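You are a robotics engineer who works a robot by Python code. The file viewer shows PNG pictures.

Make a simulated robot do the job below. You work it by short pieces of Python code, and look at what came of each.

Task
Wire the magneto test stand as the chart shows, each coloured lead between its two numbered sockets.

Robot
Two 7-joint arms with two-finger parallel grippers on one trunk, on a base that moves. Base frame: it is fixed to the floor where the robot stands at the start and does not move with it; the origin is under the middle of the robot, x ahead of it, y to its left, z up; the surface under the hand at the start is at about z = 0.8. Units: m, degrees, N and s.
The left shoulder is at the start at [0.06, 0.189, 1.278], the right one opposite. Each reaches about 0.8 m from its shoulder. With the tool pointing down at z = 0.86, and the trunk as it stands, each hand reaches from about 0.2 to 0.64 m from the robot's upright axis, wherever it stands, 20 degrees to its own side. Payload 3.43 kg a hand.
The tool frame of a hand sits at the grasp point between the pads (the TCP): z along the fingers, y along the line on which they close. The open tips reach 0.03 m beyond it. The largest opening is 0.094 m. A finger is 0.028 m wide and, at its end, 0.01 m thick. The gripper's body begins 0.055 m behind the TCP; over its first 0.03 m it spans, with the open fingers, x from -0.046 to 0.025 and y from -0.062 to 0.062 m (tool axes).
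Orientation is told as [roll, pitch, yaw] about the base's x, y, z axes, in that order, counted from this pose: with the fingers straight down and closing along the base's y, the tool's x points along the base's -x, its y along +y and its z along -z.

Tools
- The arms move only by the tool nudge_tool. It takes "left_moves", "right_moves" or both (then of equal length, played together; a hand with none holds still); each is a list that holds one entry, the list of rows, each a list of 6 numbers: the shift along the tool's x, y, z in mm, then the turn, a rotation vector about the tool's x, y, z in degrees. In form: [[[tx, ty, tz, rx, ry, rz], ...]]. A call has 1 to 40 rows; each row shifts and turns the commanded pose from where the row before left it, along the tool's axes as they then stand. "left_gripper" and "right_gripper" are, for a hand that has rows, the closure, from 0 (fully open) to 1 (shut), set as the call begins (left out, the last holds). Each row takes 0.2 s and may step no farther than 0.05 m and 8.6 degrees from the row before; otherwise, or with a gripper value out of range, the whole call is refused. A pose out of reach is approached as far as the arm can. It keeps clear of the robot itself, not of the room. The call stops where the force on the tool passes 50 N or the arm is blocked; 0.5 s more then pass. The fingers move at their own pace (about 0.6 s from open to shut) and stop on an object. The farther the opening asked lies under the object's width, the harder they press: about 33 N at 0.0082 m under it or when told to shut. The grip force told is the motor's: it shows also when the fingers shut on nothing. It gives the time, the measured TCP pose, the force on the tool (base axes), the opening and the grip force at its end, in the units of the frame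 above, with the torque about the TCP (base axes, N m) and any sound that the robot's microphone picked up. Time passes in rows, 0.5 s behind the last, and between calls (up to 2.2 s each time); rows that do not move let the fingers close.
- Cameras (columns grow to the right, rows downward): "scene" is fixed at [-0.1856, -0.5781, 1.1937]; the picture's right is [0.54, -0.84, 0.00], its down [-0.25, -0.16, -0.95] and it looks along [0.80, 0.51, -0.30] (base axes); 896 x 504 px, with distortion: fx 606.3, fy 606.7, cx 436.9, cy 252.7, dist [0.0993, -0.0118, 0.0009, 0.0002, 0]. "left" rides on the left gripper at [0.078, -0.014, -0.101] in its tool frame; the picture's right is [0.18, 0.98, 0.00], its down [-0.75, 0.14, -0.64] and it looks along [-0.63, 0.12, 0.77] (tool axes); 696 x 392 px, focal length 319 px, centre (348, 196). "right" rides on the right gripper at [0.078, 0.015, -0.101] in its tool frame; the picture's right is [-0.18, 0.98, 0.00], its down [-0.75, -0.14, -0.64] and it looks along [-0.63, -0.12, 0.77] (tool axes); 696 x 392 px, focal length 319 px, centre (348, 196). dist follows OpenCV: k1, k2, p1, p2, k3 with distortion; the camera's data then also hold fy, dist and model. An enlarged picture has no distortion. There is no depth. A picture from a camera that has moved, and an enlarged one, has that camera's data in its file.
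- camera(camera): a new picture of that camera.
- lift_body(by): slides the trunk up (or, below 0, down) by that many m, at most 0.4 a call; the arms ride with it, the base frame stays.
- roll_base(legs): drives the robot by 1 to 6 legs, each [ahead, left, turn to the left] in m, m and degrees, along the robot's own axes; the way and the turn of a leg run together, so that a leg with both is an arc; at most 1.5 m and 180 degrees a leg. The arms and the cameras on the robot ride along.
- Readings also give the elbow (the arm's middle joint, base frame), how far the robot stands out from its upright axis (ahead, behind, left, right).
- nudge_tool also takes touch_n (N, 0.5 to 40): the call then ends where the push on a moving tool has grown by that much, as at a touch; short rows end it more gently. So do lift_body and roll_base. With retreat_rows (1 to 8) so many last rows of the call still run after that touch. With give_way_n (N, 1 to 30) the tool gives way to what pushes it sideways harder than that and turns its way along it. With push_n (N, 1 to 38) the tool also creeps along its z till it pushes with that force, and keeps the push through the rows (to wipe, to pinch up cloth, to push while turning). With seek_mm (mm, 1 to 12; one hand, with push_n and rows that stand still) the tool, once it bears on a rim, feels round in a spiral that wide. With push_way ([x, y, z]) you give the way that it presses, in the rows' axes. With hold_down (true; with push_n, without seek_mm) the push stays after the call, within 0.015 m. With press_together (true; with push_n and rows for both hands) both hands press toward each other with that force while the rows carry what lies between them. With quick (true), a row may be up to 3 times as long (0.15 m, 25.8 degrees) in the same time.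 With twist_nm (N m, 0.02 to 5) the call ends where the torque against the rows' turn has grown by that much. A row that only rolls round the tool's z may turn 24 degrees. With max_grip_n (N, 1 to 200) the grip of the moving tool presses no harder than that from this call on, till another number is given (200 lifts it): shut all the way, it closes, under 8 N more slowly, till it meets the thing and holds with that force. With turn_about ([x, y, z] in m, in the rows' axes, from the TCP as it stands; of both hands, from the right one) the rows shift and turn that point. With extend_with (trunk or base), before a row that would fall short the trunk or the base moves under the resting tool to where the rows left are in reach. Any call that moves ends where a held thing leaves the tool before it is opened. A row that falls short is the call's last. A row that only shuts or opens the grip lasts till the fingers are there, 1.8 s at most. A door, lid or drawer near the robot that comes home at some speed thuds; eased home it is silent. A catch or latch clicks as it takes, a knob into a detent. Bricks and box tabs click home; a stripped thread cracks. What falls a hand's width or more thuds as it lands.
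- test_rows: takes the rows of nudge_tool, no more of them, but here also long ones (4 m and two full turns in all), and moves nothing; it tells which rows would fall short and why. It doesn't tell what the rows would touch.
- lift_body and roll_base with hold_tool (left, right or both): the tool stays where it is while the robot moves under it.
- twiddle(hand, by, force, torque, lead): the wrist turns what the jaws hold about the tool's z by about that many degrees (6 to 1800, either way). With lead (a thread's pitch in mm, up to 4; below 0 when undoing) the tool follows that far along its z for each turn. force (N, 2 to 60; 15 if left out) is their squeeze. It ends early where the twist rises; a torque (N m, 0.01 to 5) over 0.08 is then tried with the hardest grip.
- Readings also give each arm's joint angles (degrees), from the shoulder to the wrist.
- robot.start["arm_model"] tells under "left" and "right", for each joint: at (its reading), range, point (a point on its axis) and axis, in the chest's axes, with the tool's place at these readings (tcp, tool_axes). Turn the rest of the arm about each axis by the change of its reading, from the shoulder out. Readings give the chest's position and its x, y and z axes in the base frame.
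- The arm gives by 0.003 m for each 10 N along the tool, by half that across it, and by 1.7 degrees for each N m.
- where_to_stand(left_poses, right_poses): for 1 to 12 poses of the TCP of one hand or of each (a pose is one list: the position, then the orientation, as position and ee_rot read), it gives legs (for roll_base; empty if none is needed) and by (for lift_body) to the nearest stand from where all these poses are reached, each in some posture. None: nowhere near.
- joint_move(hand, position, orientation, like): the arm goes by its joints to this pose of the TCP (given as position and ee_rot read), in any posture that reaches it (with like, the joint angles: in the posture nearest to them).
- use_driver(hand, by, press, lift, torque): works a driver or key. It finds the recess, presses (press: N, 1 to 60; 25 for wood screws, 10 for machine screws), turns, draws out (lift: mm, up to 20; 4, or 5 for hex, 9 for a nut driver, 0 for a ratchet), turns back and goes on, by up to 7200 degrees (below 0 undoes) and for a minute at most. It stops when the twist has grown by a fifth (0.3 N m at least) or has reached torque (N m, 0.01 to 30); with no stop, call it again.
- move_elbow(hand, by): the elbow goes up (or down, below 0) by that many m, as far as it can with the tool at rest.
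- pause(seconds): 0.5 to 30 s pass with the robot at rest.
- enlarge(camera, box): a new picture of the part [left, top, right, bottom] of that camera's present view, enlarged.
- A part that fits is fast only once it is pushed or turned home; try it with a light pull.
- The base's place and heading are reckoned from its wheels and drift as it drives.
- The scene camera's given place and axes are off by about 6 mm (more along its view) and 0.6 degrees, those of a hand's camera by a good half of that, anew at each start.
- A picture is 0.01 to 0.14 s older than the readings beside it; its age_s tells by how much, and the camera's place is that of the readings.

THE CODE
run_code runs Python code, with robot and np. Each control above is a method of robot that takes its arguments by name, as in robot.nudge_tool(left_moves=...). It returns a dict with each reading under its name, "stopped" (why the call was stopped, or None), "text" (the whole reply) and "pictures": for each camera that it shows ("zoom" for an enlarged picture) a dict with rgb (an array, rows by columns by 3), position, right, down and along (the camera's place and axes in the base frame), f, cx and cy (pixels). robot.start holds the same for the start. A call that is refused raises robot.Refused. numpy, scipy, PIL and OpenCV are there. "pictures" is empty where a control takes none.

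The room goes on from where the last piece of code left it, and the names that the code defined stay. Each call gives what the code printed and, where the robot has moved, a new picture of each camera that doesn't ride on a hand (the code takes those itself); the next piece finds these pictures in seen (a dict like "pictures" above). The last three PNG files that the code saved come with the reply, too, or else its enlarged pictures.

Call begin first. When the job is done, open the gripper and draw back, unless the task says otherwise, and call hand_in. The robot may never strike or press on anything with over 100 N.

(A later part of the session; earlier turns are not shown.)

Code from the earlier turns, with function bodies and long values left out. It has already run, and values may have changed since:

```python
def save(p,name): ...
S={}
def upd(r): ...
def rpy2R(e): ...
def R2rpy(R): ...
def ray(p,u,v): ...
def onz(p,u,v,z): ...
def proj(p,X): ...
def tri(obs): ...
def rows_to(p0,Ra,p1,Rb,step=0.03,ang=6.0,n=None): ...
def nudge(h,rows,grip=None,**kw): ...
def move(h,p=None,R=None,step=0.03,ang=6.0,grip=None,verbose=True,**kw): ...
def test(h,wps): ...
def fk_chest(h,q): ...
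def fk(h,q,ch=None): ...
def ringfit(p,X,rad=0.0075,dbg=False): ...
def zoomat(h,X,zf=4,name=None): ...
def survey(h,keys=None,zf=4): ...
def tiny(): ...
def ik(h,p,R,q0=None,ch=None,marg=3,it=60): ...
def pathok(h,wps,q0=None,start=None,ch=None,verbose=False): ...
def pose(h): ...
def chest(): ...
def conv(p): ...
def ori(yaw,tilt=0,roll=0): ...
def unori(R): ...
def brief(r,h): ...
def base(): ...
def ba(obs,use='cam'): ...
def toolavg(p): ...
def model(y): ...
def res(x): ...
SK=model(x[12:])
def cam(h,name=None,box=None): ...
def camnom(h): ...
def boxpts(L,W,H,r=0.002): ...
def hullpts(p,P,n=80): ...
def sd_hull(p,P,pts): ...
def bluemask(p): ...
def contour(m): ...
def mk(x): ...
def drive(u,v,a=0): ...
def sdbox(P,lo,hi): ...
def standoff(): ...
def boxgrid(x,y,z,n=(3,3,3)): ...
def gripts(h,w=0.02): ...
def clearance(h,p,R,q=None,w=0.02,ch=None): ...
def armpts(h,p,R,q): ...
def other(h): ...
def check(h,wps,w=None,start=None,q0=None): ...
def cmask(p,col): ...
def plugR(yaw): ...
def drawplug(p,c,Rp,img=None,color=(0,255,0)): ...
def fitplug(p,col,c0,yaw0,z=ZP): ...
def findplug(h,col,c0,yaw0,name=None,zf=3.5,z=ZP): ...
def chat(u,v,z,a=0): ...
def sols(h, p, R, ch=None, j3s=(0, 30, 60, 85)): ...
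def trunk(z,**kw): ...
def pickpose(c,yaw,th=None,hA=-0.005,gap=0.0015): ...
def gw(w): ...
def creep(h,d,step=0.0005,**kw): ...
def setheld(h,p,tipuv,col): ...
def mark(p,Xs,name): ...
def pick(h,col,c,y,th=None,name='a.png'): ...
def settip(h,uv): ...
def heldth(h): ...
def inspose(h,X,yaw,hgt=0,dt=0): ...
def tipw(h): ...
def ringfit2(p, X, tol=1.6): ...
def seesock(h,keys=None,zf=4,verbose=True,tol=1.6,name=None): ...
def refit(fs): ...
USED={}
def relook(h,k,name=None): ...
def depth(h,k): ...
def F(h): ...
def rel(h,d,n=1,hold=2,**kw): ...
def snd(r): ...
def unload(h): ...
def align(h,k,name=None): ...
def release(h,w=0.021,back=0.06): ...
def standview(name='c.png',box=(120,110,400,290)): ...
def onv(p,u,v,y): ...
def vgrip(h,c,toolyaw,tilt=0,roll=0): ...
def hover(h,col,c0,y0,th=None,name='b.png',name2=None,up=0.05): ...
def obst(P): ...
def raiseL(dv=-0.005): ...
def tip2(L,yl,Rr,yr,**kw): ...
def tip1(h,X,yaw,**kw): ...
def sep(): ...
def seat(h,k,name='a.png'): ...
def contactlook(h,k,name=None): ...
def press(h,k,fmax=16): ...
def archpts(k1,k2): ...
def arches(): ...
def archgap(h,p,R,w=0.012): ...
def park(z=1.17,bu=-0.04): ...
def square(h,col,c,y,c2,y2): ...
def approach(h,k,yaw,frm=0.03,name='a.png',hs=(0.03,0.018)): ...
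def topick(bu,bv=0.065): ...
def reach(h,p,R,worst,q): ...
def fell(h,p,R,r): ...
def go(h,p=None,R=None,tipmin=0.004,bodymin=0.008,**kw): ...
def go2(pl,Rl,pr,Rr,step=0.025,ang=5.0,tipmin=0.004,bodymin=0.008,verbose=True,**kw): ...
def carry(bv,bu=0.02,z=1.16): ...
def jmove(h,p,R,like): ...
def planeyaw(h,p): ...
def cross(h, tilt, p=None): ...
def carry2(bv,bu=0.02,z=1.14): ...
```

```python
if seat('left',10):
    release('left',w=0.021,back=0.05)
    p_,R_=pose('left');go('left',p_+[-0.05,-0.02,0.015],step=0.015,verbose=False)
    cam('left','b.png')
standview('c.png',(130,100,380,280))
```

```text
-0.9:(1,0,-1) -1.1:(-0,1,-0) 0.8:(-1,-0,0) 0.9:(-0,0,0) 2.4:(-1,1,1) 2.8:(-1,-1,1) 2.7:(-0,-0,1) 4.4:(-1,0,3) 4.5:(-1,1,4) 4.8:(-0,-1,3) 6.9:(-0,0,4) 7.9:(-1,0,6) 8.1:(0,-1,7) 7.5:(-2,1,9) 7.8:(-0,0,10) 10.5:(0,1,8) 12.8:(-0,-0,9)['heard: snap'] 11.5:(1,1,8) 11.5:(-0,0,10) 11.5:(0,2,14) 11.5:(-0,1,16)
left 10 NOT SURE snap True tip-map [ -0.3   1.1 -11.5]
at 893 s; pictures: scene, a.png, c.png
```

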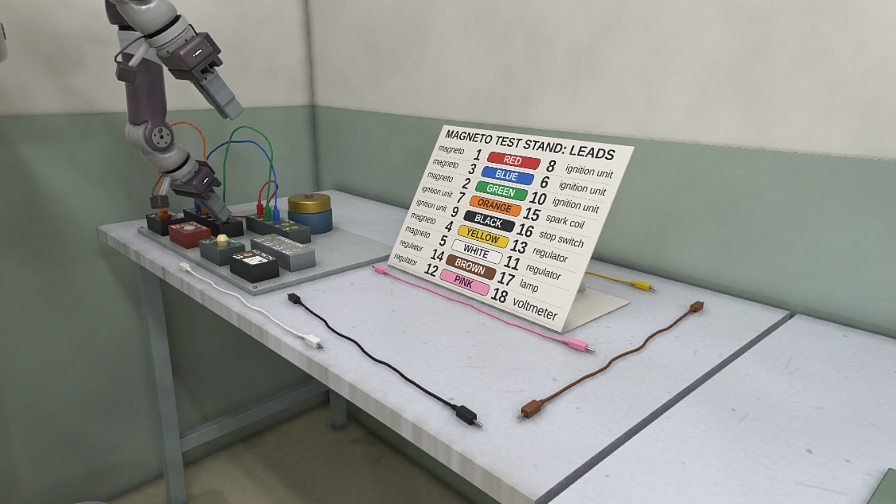

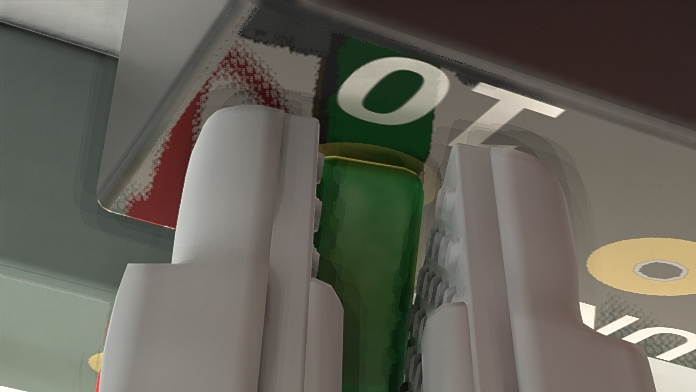

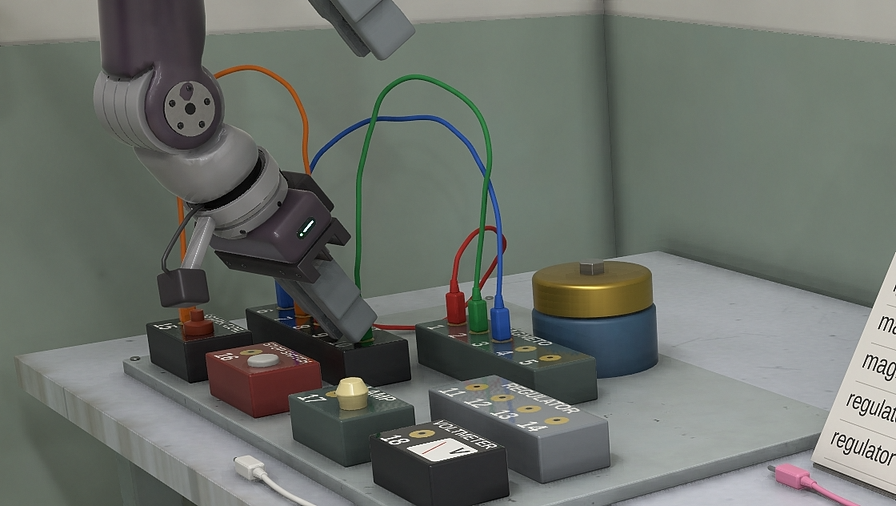

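```python
unload('left');USED[10]='green'
release('left',w=0.021,back=0.05)
p_,R_=pose('left');go('left',p_+[-0.05,-0.02,0.0],step=0.015,verbose=False)
cam('left','a.png')
zoomat('left',(SK[10]+SK[2])/2+[0,0.01,0.01],3,'b.png')
park()
standview('c.png',(130,100,380,280))
```

```text
unloaded [ 1.7 -0.9  2. ]
left p=[0.5012 0.6571 0.8815] yaw,tilt,roll=[15.1 36.4 -0.2] F=[ 0.4 -0.2 -0.4] w=0.0207 g=0.1 q=[-28, 90, 1, 92, 40, -39, 4] stop=None
left p=[0.4733 0.6486 0.9214] yaw,tilt,roll=[15.  36.4 -0.2] F=[ 0.6  0.5 -0.4] w=0.0207 g=0.0 q=[-32, 81, 4, 103, 40, -42, 8] stop=None []
base [-0.0396  0.5992  0.4   ] None
left p=[0.2714 0.7995 1.1707] yaw,tilt,roll=[ 0.2 -0.2 -0.1] F=[ 0.1 -0.3  0.4] w=0.0207 g=0.1 q=[3, 21, 4, 142, 0, 14, -4] stop=None
right p=[0.2694 0.3991 1.1706] yaw,tilt,roll=[ 0.3  0.2 -0.1] F=[-0.4 -0.2  1.1] w=0.0179 g=0.0 q=[2, 6, 30, 128, 0, 16, -2] stop=None
at 911 s; pictures: scene, a.png, b.png, c.png
```

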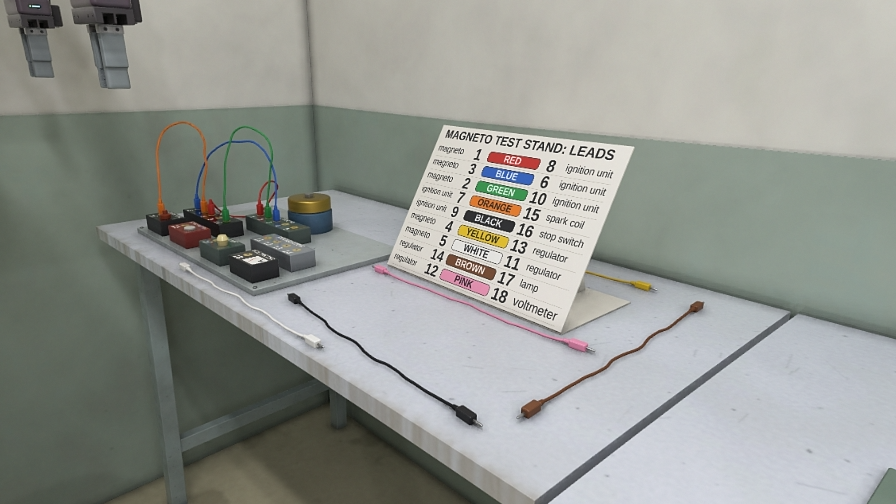

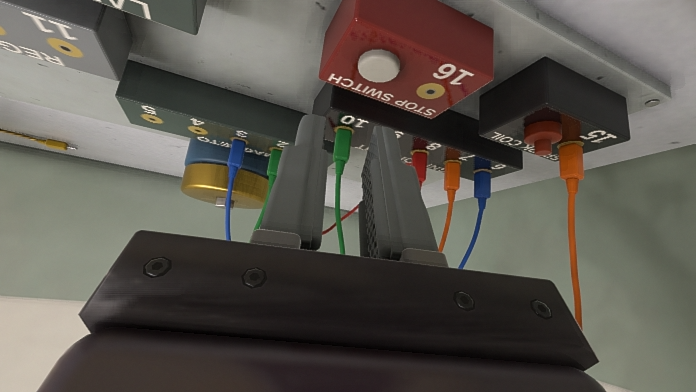

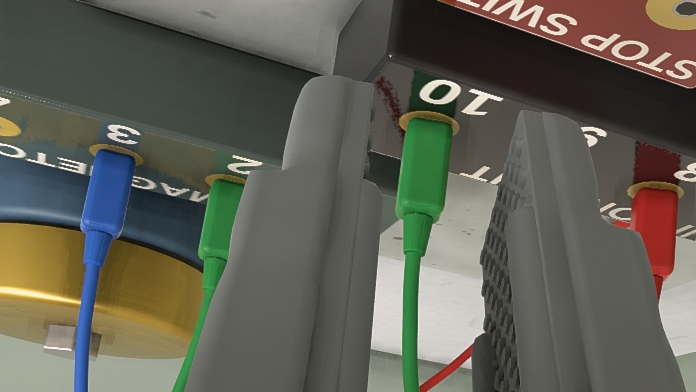

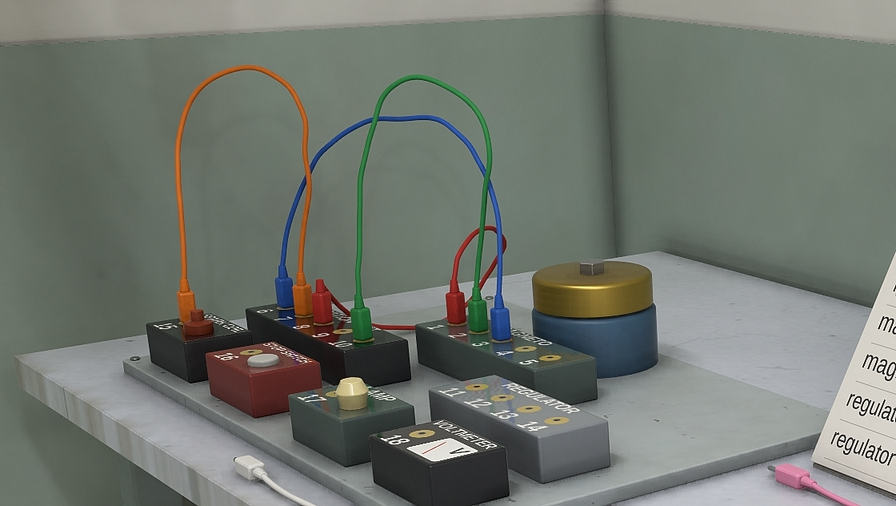

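```python
trunk(1.34)
drive(0.05,0.32);drive(0.38,0.32)
go('left',[0.86,0.46,1.14],ori(-45,0),grip=gw(0.036))
go('left',[0.94,0.39,0.98],ori(-90,0))
go('left',[0.945,0.33,0.90],ori(-90,0));upd(robot.pause(seconds=0.5))
cam('left','a.png');print(S['chest position'])
c,y=findplug('left','yellow',[0.95,0.32],90,'b.png',zf=3)
print(check('left',[([c[0],c[1],0.8325],ori(y-180,0))]))
```

```text
chest z 1.3389 None
base [0.0521 0.3158 0.4   ] None
base [0.3759 0.316  0.7   ] None
left p=[0.8602 0.4605 1.143 ] yaw,tilt,roll=[-44.8   0.1   0.3] F=[ 0.4  0.4 -0.3] w=0.0358 g=0.1 q=[-7, 44, -4, 104, 0, 34, -38] stop=None
left p=[0.9392 0.3898 0.9799] yaw,tilt,roll=[-90.2  -0.2  -0.3] F=[ 0.8  0.  -0.4] w=0.0358 g=0.1 q=[-14, 80, -5, 66, 0, 39, -77] stop=None
left p=[0.9443 0.3295 0.8999] yaw,tilt,roll=[-89.7   0.2   0.1] F=[ 0.3 -0.3 -0.6] w=0.0358 g=0.0 q=[-20, 103, -10, 38, 0, 48, -70] stop=None
[0.4486, 0.2122, 1.3394]
yellow plug c=[0.9394 0.332  0.805 ] yaw=90.3 rms=0.17mm n=69mm
(np.float64(0.01964076598342119), array([-19.7686, 132.2282, -18.751 ,   5.    ,   0.0248,  52.    ,
       -70.3382]), {'tip': (0.0035, 'table'), 'finger': (0.0305, 'table'), 'body': (0.0231, 'wall'), 'cam': (0.0765, 'wall'), 'wrist': (0.0392, 'wall'), 'arm': (0.0156, 'chart'), 'other': (0.164, 'arm')}, np.float64(24.258344284427302))
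at 925 s; pictures: scene, a.png, b.png
```

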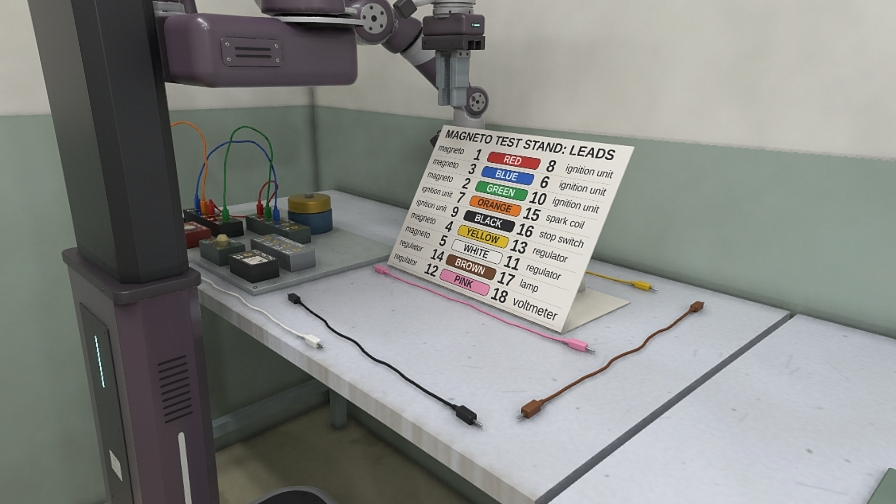

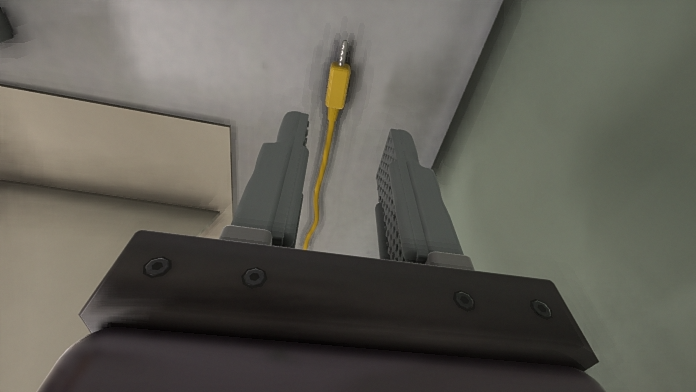

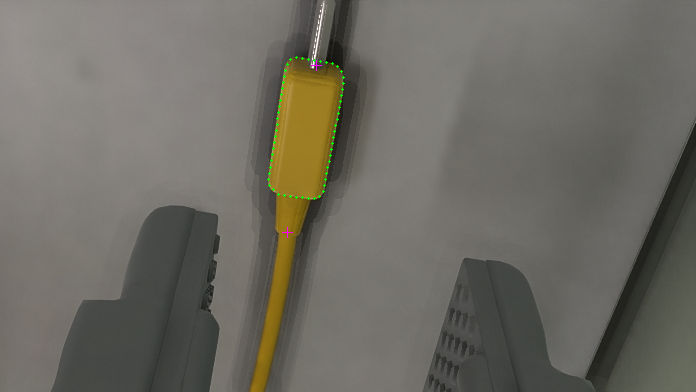

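```python
trunk(1.275,hold_tool='left')
print(brief(S|{'stopped':None},'left'),pose('right')[0])
print(check('left',[([c[0],c[1],0.8325],ori(y-180,0))]))
print(test('left',[([c[0],c[1],0.8325],ori(y-180,0))]))
standview('a.png',(330,30,530,180))
```

```text
chest z 1.2752 None
left p=[0.945  0.3294 0.9022] yaw,tilt,roll=[-89.7   0.2   0.1] F=[ 0.2  0.5 -0.5] w=0.0358 g=0.1 q=[-20, 89, -10, 56, 0, 45, -71] stop=None [0.6882 0.1215 1.0837]
(np.float64(8.749883518589484e-05), array([-19.6542, 103.2999, -11.1207,  41.1712,   0.0485,  46.5908,
       -70.478 ]), {'tip': (0.0035, 'table'), 'finger': (0.0305, 'table'), 'body': (0.0228, 'wall'), 'cam': (0.0763, 'wall'), 'wrist': (0.039, 'wall'), 'arm': (0.0259, 'chart'), 'other': (0.164, 'arm')}, np.float64(6.138483935022833))
every row is in reach
at 927 s; pictures: scene, a.png
```

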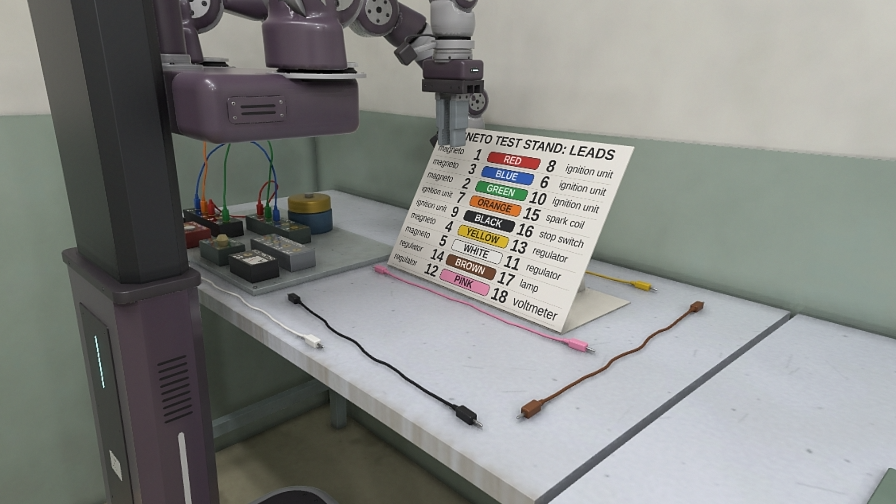

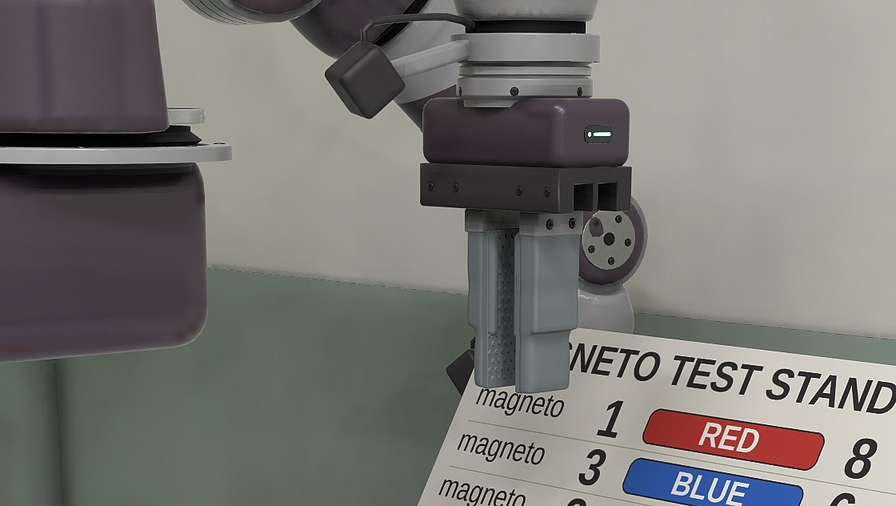

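```python
def vgrip(h,c,toolyaw,tilt=0,roll=0):
    R=ori(toolyaw,tilt,roll);P=np.array([c[0],c[1],0.8015+0.014*abs(np.sin(np.radians(tilt)))+(0.001 if tilt==0 else 0)])-R@[0,0,0.03]
    go(h,P+[0,0,0.04],R,step=0.015,verbose=False)
    go(h,P+[0,0,0.012],R,step=0.01,verbose=False);go(h,P,R,step=0.002,tipmin=-0.005,touch_n=5)
    nudge(h,[[0]*6],grip=1.0,max_grip_n=60);r=upd(robot.pause(seconds=0.5));print(brief(r,h));return pose(h)[0][2]
print(check('left',[([c[0],c[1]+0.008,0.834],ori(y-180,15))]))
zg=vgrip('left',c,y-180,15)
go('left',[0.94,0.36,0.87],tipmin=-1,step=0.01)
go('left',[0.93,0.52,0.91],ori(-90,10),step=0.015,touch_n=6)
go('left',[0.915,0.70,0.94],ori(-90,0),step=0.015,touch_n=6)
go('left',[0.89,0.68,1.10],ori(-90,0,8),step=0.015)
standview('b.png',(200,60,700,380))
```

```text
(np.float64(5.8182038161946266e-05), array([-13.239 ,  98.2373,  -8.3827,  50.5167,  23.9082,  38.5673,
       -95.5269]), {'tip': (0.0024, 'table'), 'finger': (0.0282, 'table'), 'body': (0.0228, 'wall'), 'cam': (0.0763, 'wall'), 'wrist': (0.0391, 'wall'), 'arm': (0.0373, 'wall'), 'other': (0.184, 'arm')}, np.float64(8.825938844191057))
left p=[0.9403 0.3411 0.8343] yaw,tilt,roll=[-89.7  15.    0. ] F=[ 0.6  0.6 -0.4] w=0.0358 g=0.1 q=[-13, 97, -8, 51, 24, 38, -96] stop=None
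left p=[0.94   0.3406 0.8343] yaw,tilt,roll=[-89.7  15.   -0.1] F=[ 0.3  0.3 -0.4] w=0.0107 g=33.1 q=[-13, 97, -8, 51, 24, 38, -96] stop=None
left p=[0.94   0.3611 0.8703] yaw,tilt,roll=[-89.7  15.   -0.1] F=[ 0.3 -0.7 -0.7] w=0.0107 g=33.0 q=[-11, 88, -6, 60, 25, 36, -100] stop=None
left p=[0.9305 0.5186 0.9093] yaw,tilt,roll=[-89.6   9.9   0. ] F=[ 0.3 -0.7  0.3] w=0.0107 g=33.4 q=[5, 77, -2, 72, 17, 36, -109] stop=None
left p=[0.9154 0.701  0.9412] yaw,tilt,roll=[-90.5  -0.2   0. ] F=[ 0.3  0.9 -0.1] w=0.0107 g=33.2 q=[21, 74, -2, 68, 0, 40, -112] stop=None
left p=[0.8886 0.6804 1.0997] yaw,tilt,roll=[-89.8   0.2   8. ] F=[0.4 0.1 0.3] w=0.0107 g=32.8 q=[22, 44, 0, 92, 5, 36, -116] stop=None
at 951 s; pictures: scene, b.png
```

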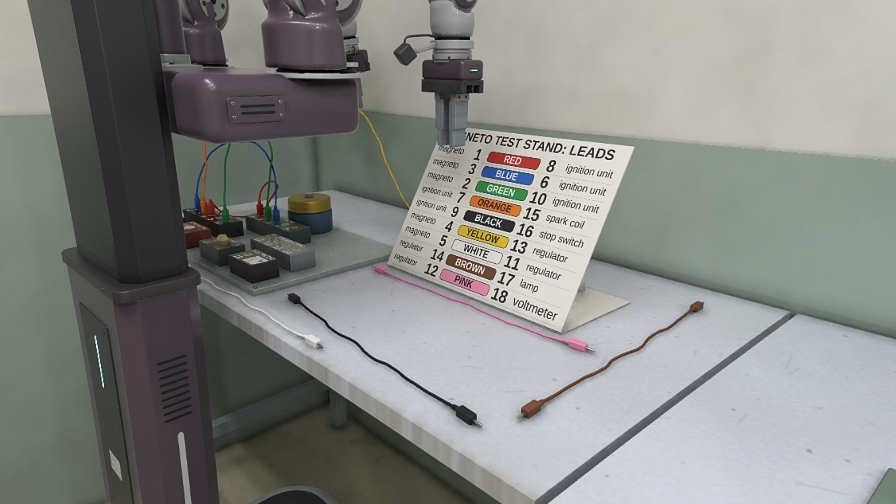

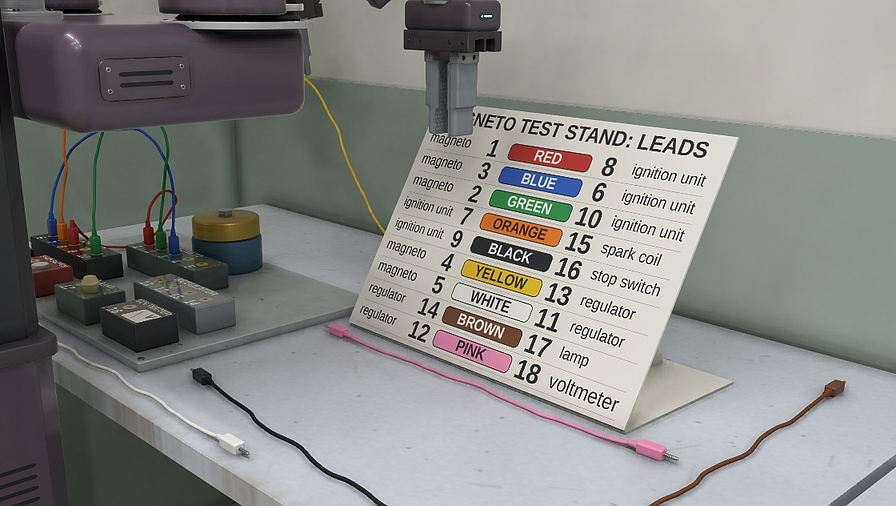

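```python
trunk(1.41)
go('left',[0.85,0.58,1.30],ori(-90,0,15),step=0.012)
go('left',[0.76,0.52,1.38],ori(-90,0,15),step=0.008)
upd(robot.pause(seconds=2))
standview('a.png',(200,0,600,300))
drive(0.16,0.07)
go('right',[0.42,-0.36,1.20],ori(0,0))
go('left',[0.515,-0.11,1.31],ori(-90,0,8),step=0.012)
upd(robot.pause(seconds=2))
standview('b.png',(250,100,700,480))
```

```text
chest z 1.41 None
left p=[0.8511 0.5805 1.3013] yaw,tilt,roll=[-89.9  -0.   15.3] F=[-0.8 -0.5  0.4] w=0.0107 g=33.2 q=[11, 25, 0, 115, 7, 25, -107] stop=None
left p=[0.7577 0.5192 1.3795] yaw,tilt,roll=[-89.9   0.1  14.5] F=[ 0.3 -0.  -0.8] w=0.0107 g=33.1 q=[2, 3, -3, 130, 1, 35, -93] stop=None
base [0.1601 0.0738 0.6   ] None
right p=[ 0.4206 -0.3598  1.2014] yaw,tilt,roll=[ 0.4  0.1 -0.1] F=[-0.4 -0.8  0.2] w=0.0179 g=0.0 q=[52, 17, 28, 114, 0, 20, -52] stop=None
left p=[ 0.5176 -0.1097  1.309 ] yaw,tilt,roll=[-90.1   0.2   8. ] F=[ 0.7  1.2 -0.6] w=0.0107 g=33.3 q=[-55, 38, -2, 91, -8, 49, -31] stop=None
at 983 s; pictures: scene, a.png, b.png
```

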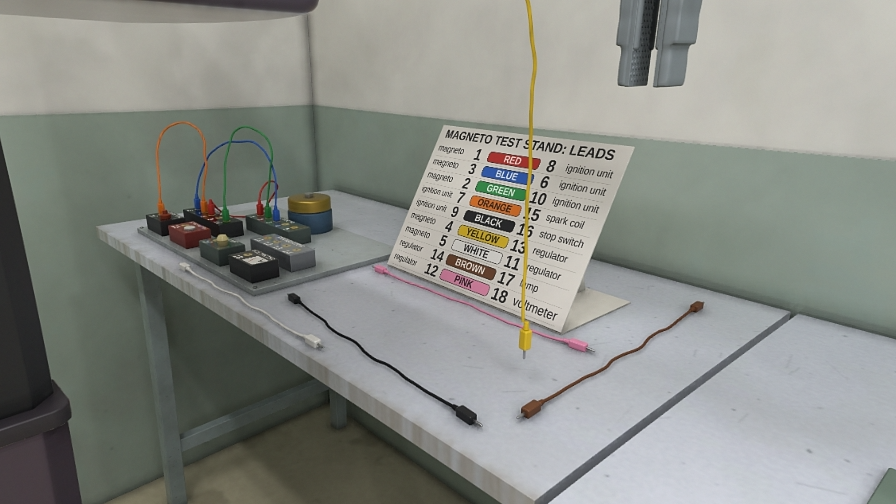

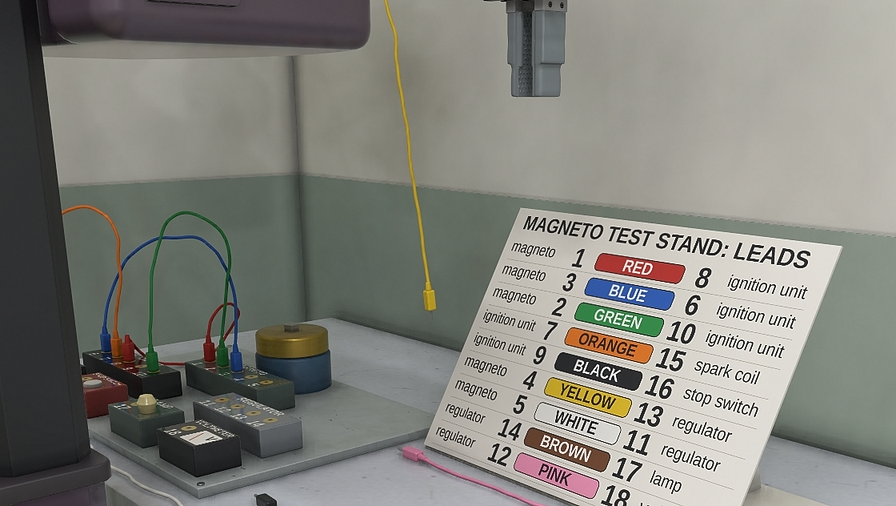

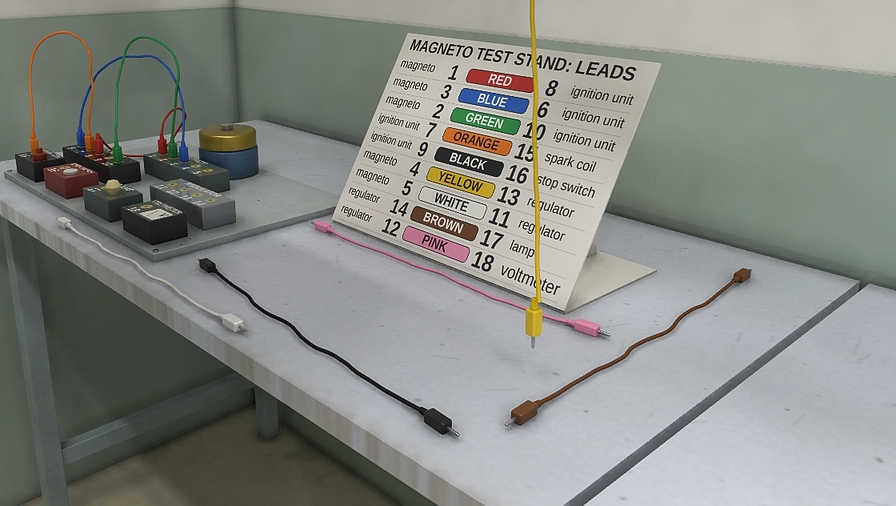

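```python
upd(robot.pause(seconds=8))
go('left',[0.512,-0.11,1.255],ori(-90,0,2),step=0.008)
go('left',[0.512,-0.04,1.20],ori(-90,0),step=0.012)
go('left',[0.512,0.06,1.09],ori(-90,8),step=0.015)
standview('a.png',(250,100,700,480))
go('left',[0.51,0.19,0.95],ori(-90,15),step=0.02)
trunk(1.27,hold_tool='left')
go('left',[0.51,0.275,0.85],step=0.015)
go('left',[0.51,0.279,zg+0.0005],step=0.003,tipmin=0,touch_n=5)
nudge('left',[[0]*6],grip=gw(0.036));upd(robot.pause(seconds=0.5))
go('left',[0.51,0.279,0.93],tipmin=0)
standview('b.png',(250,100,700,480))
```

```text
left p=[ 0.5106 -0.1104  1.2554] yaw,tilt,roll=[-90.   -0.3   2.1] F=[-0.1  0.3 -0.4] w=0.0107 g=32.8 q=[-53, 43, 0, 89, -2, 47, -36] stop=None
left p=[ 0.5121 -0.0387  1.2009] yaw,tilt,roll=[-90.    0.3   0.1] F=[-0.  -0.7 -0.6] w=0.0107 g=32.5 q=[-47, 40, 7, 100, 0, 32, -44] stop=None
left p=[0.5113 0.0608 1.0907] yaw,tilt,roll=[-89.8   7.9   0.1] F=[-0.5 -0.2  0. ] w=0.0107 g=32.5 q=[-32, 36, 36, 97, 46, 9, -105] stop=None
left p=[0.5089 0.1895 0.9499] yaw,tilt,roll=[-90.3  14.7  -0.2] F=[-0.6 -0.2  0. ] w=0.0107 g=33.0 q=[-5, 40, 83, 48, 63, 17, -148] stop=None
chest z 1.3355 None
left p=[0.5082 0.2736 0.8495] yaw,tilt,roll=[-90.2  14.7  -0.1] F=[0.  0.  0.1] w=0.0107 g=33.0 q=[12, 50, 80, 42, 51, 19, -152] stop=None
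left p=[0.5109 0.2796 0.8351] yaw,tilt,roll=[-90.3  14.7  -0.2] F=[ 0.  -1.2  0.1] w=0.0107 g=33.2 q=[12, 54, 78, 39, 50, 19, -152] stop=None
left p=[0.5101 0.2794 0.9301] yaw,tilt,roll=[-90.2  14.7  -0.1] F=[-0.2 -0.3 -0.7] w=0.0359 g=0.1 q=[12, 30, 81, 59, 46, 20, -148] stop=None
at 1014 s; pictures: scene, a.png, b.png
```

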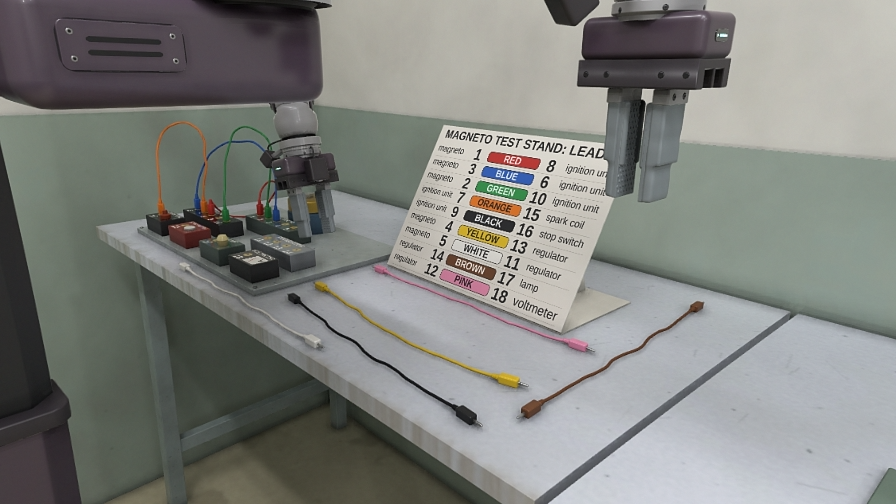

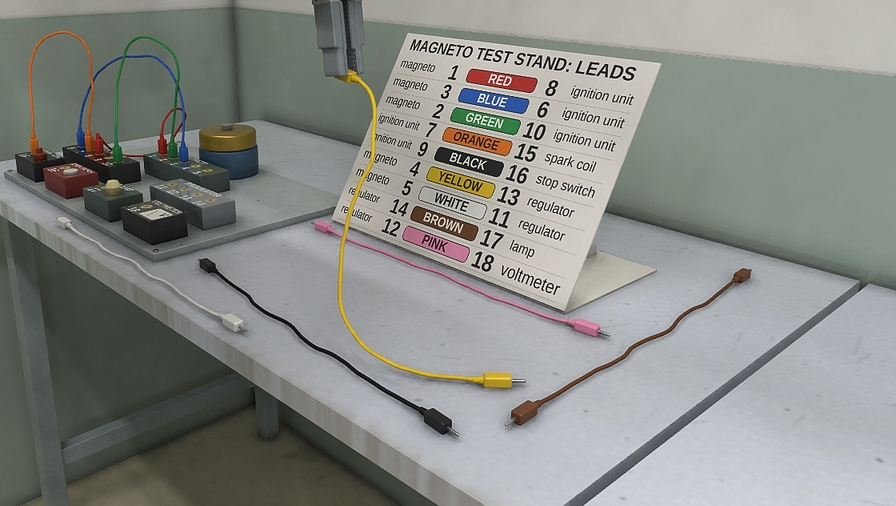

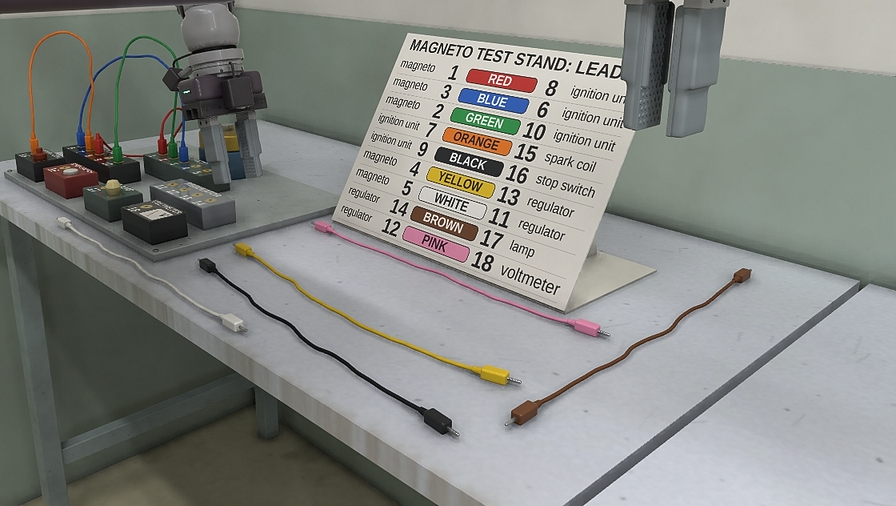

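```python
go('left',[0.49,0.27,1.02],ori(-60,-5));go('left',[0.47,0.27,1.10],ori(0,0));go('right',[0.46,-0.20,1.12],ori(0,0))
trunk(1.21)
drive(0.225,0.07)
c,y=hover('left','yellow',[0.51,0.272],90)
g0=pick('left','yellow',c,y)
```

```text
left p=[0.4918 0.2691 1.0221] yaw,tilt,roll=[-60.2  -4.9  -0.2] F=[-0.  -0.6  0.5] w=0.0359 g=0.1 q=[-2, 49, 9, 128, 53, -5, -111] stop=None
left p=[0.4692 0.271  1.0982] yaw,tilt,roll=[ 0.2 -0.1  0.4] F=[0.2 0.5 0.5] w=0.0359 g=0.0 q=[1, 34, 3, 142, 76, 0, -78] stop=None
right p=[ 0.4602 -0.1983  1.1192] yaw,tilt,roll=[-0.2 -0.2 -0.1] F=[-0.1  0.5 -0.4] w=0.0179 g=0.1 q=[20, 4, 43, 119, -1, 14, -19] stop=None
chest z 1.2156 None
base [0.2281 0.0696 0.4   ] None
left p=[0.5106 0.2509 0.8775] yaw,tilt,roll=[-90.  -54.2   0.2] F=[ 0.1 -1.3 -0.5] w=0.0359 g=0.1 q=[-39, 75, -3, 121, 118, -46, -165] stop=None
yellow plug c=[0.5116 0.2721 0.805 ] yaw=88.1 rms=0.14mm n=64mm
yellow plug c=[0.5117 0.2716 0.805 ] yaw=88.0 rms=0.12mm n=65mm
left p=[0.5103 0.2512 0.829 ] yaw,tilt,roll=[-92.2 -54.   -0.2] F=[-0.3  1.2  2.6] w=0.0359 g=0.1 q=[-39, 84, -1, 113, 115, -46, -162] stop=stopped in row 15 (left hand): the force on the tool changed by as much as was asked; the commanded pose now lies on the row's line, as far along as the tool got
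corner z 0.8000404462264206
left p=[0.5107 0.2509 0.8295] yaw,tilt,roll=[-92.4 -53.8  -0.2] F=[-0.6  0.2 -0.3] w=0.0359 g=0.1 q=[-39, 83, -1, 114, 114, -46, -162] stop=None
left p=[0.5107 0.2503 0.8314] yaw,tilt,roll=[-92.  -53.7  -0.4] F=[ 0.  -0.1  0.2] w=0.011 g=33.2 q=[-39, 83, -1, 114, 115, -46, -162] stop=None
tip [ 8.0195  0.     54.1598] uv [349.4608  95.4928]
at 1036 s; pictures: scene, b.png, a.png
```

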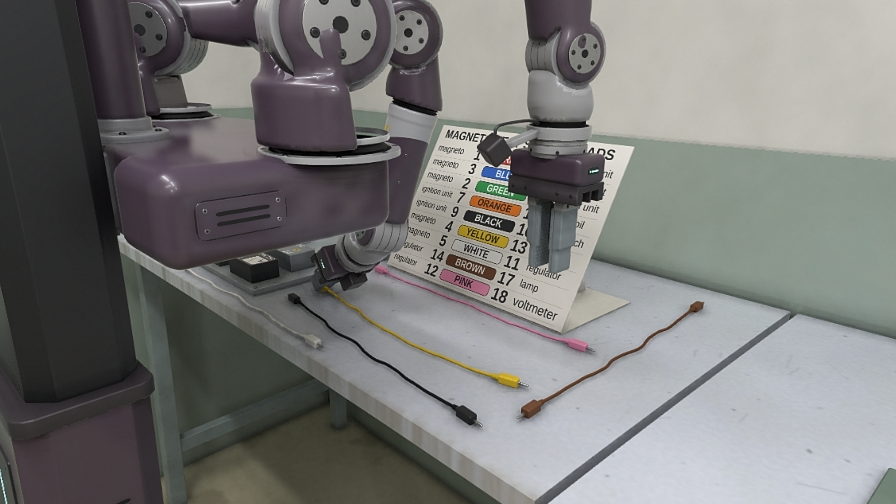

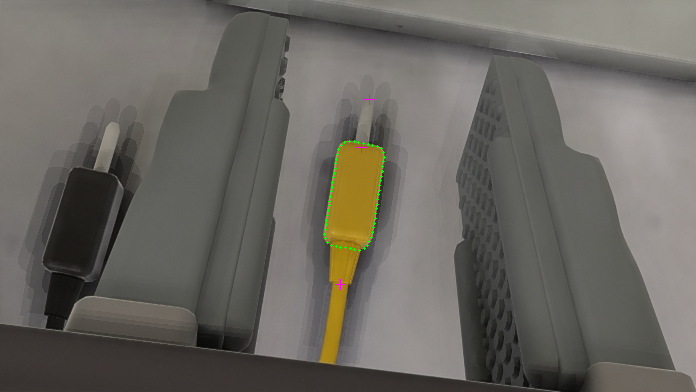

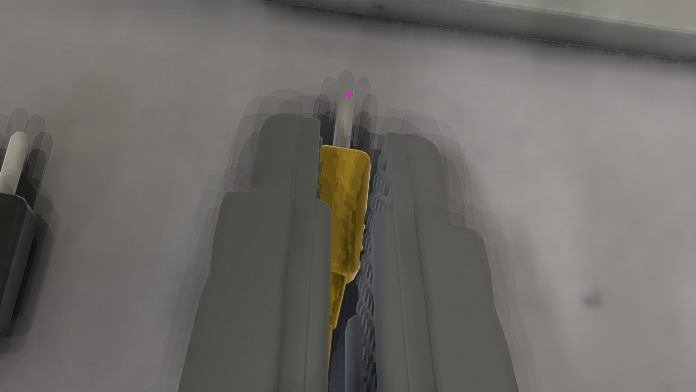

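```python
settip('left',(346,95))
raiseL()
c,y=hover('right','yellow',[0.50,-0.165],-72,name2='a.png')
```

```text
[ 8.0033 -0.739  54.1377]
left p=[0.5101 0.2453 0.9109] yaw,tilt,roll=[-74.9  -0.    0.3] F=[ 0.5 -0.5  0. ] w=0.011 g=32.8 q=[-4, 30, 34, 126, 0, -10, -72] stop=None
right p=[ 0.4923 -0.145   0.8795] yaw,tilt,roll=[108.1 -54.    0.2] F=[-0.7  0.6 -0.4] w=0.036 g=0.1 q=[-40, 28, 79, 84, -75, 51, 12] stop=None
yellow plug c=[ 0.5075 -0.1658  0.805 ] yaw=-74.7 rms=0.14mm n=64mm
at 1046 s; pictures: scene, a.png, b.png
```

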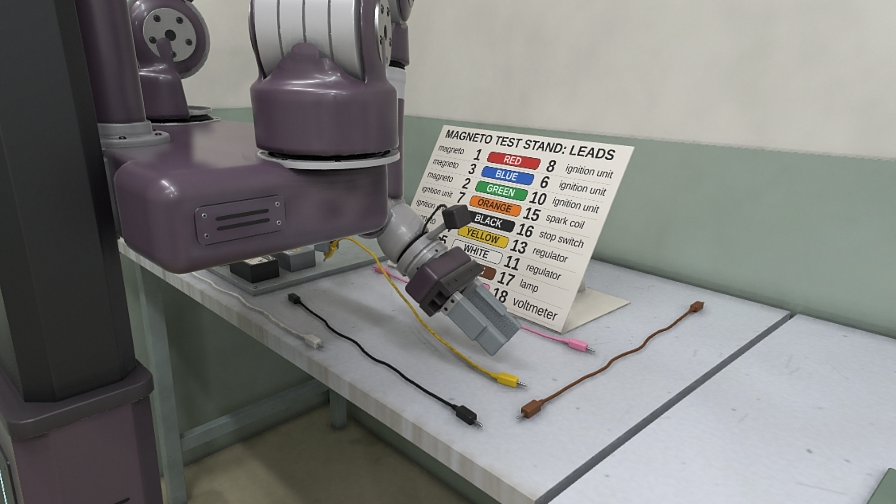

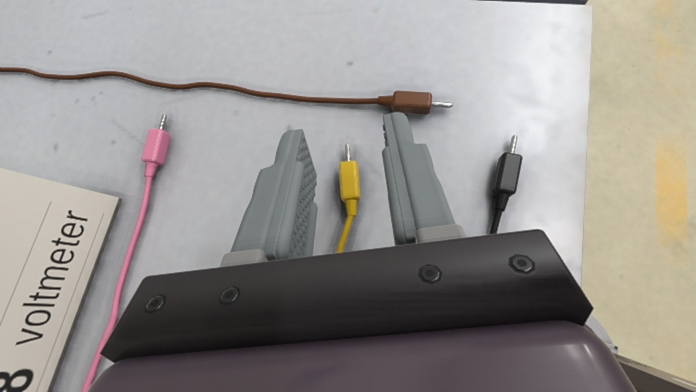

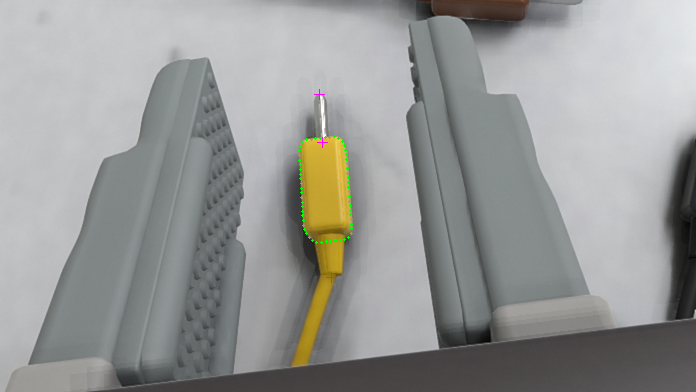

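```python
g0=pick('right','yellow',c,y)
carry(0.50,bu=0.03)
standview('b.png',(40,0,400,290))
```

```text
yellow plug c=[ 0.507  -0.1667  0.805 ] yaw=-74.5 rms=0.11mm n=65mm
right p=[ 0.5016 -0.1467  0.8303] yaw,tilt,roll=[105.6 -54.1  -0.1] F=[-0.1 -1.5  1.6] w=0.0359 g=0.1 q=[-37, 42, 78, 71, -75, 51, 13] stop=stopped in row 12 (right hand): the force on the tool changed by as much as was asked; the commanded pose now lies on the row's line, as far along as the tool got
corner z 0.8013682731245635
right p=[ 0.5019 -0.147   0.8309] yaw,tilt,roll=[105.7 -53.9  -0.1] F=[-0.4 -0.4  0. ] w=0.036 g=0.1 q=[-37, 41, 78, 71, -76, 51, 13] stop=None
right p=[ 0.5012 -0.1465  0.8298] yaw,tilt,roll=[105.4 -53.9   0.1] F=[-0.2 -0.6 -0.6] w=0.011 g=33.3 q=[-37, 41, 78, 71, -75, 50, 13] stop=None
tip [ 8.5549  0.     53.4552] uv [338.6518  97.7554]
base [0.0286 0.069  0.4   ] None
chest z 1.359 None
left p=[0.4484 0.19   1.0502] yaw,tilt,roll=[-10.8  36.    0.2] F=[-0.5  1.2 -0.3] w=0.011 g=33.3 q=[-12, 34, 45, 110, 0, -44, 0] stop=None
right p=[ 0.449  -0.0521  1.0507] yaw,tilt,roll=[10.2 36.5 -0.2] F=[ 0.6  0.6 -0.7] w=0.011 g=33.2 q=[-10, 27, 54, 105, 1, -43, 0] stop=None
left p=[0.4493 0.192  1.1576] yaw,tilt,roll=[-10.7  35.9   0.2] F=[ 0.2 -0.4  0.2] w=0.011 g=33.5 q=[-11, 13, 36, 124, 0, -30, 0] stop=None
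right p=[ 0.4495 -0.0556  1.1602] yaw,tilt,roll=[10.3 36.   0.2] F=[ 1.   0.4 -0.7] w=0.011 g=32.6 q=[-9, 7, 44, 120, 0, -27, 0] stop=None
base [0.0278 0.5045 0.4   ] None
at 1074 s; pictures: scene, a.png, b.png
```

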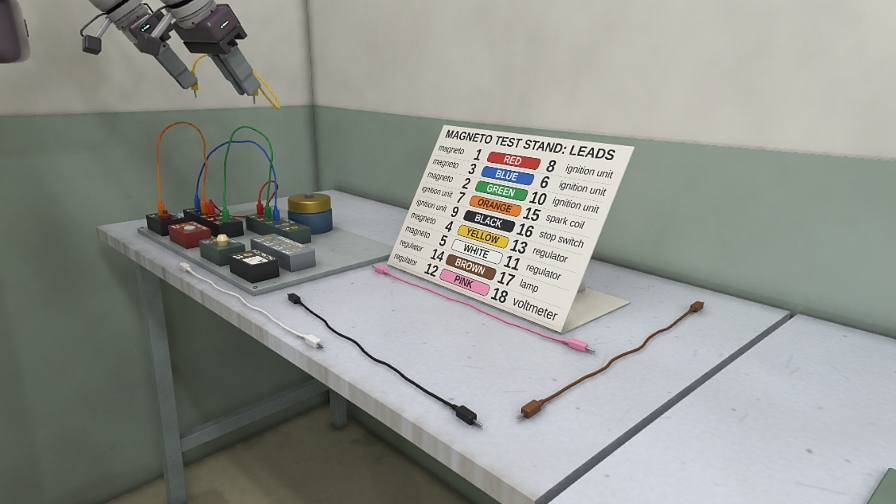

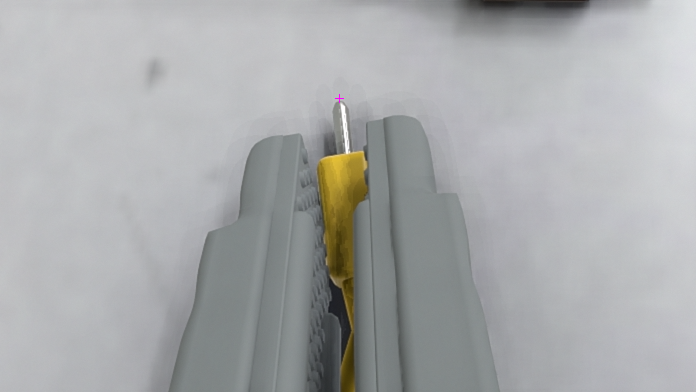

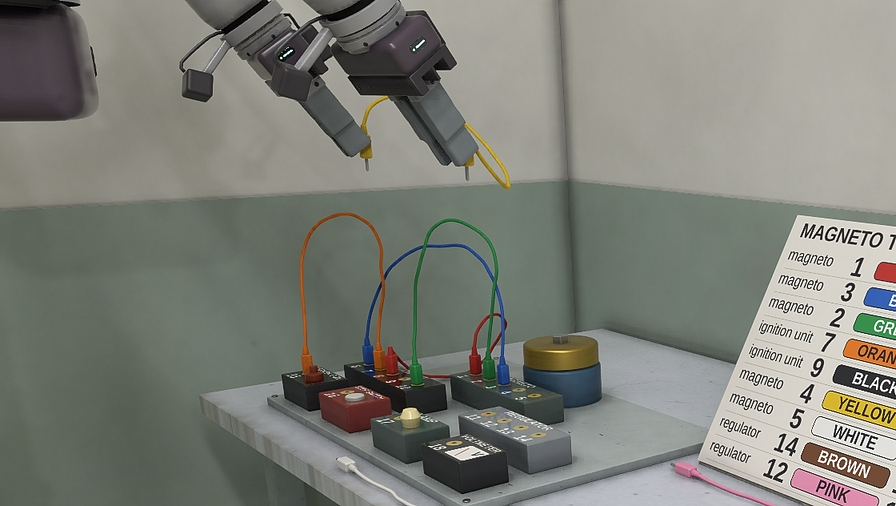

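```python
settip('right',(340,100))
tip2([0.45,0.53,0.25],5,[0.45,0.32,0.25],5,step=0.015,verbose=False)
tip2([0.46,0.525,0.07],10,[0.45,0.33,0.07],5,step=0.015);sep()
upd(robot.pause(seconds=1))
refit([seesock('left',[4,5,11,12,13]),seesock('right',[4,5,11,12,13,14])])
cam('left','a.png');standview('c.png',(130,100,430,300))
for yw in(0,10,20):print(yw,archgap('left',*inspose('left',SK[4],yw,0.012)),archgap('left',*inspose('left',SK[4],yw,-0.014)))
```

```text
[ 8.2145  0.2319 52.9886]
left p=[0.4341 0.5233 0.9651] yaw,tilt,roll=[ 9.7 36.5  0. ] F=[ 0.1 -1.5  0.3] w=0.011 g=32.6 q=[-41, 56, 39, 91, 45, -40, 6] stop=None
right p=[0.4254 0.3297 0.9602] yaw,tilt,roll=[ 5.  36.2  0.1] F=[-0.6  0.5 -0.1] w=0.011 g=33.1 q=[0, 44, 61, 90, -3, -52, -1] stop=None
hand gap 0.05 tips [0.46  0.527 0.917] [0.45  0.332 0.913]
left {5: ([-3.4, 4.4], 8.26, 1.0), 11: ([-3.1, 4.2], 8.13, 1.0), 12: ([-3.1, 4.0], 8.12, 1.0), 13: ([-3.0, 3.9], 8.11, 1.0)}
right {4: ([-2.7, 4.1], 8.64, 1.0), 5: ([-2.4, 4.2], 8.69, 1.0), 11: ([-2.3, 4.3], 8.0, 0.71), 12: ([-2.2, 4.2], 8.04, 1.0), 13: ([-2.1, 4.1], 8.05, 1.0), 14: ([-2.0, 4.0], 8.0, 1.0)}
stand offset [-3.9  3.5] rot 0.73 rms [0.44 0.13]
0 {'blue': (17, 'fing'), 'green': (35, 'body')} {'blue': (16, 'fing'), 'green': (36, 'body')}
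10 {'blue': (20, 'tip')} {'blue': (20, 'tip')}
20 {'blue': (21, 'tip')} {'blue': (20, 'tip')}
at 1080 s; pictures: scene, a.png, c.png
```

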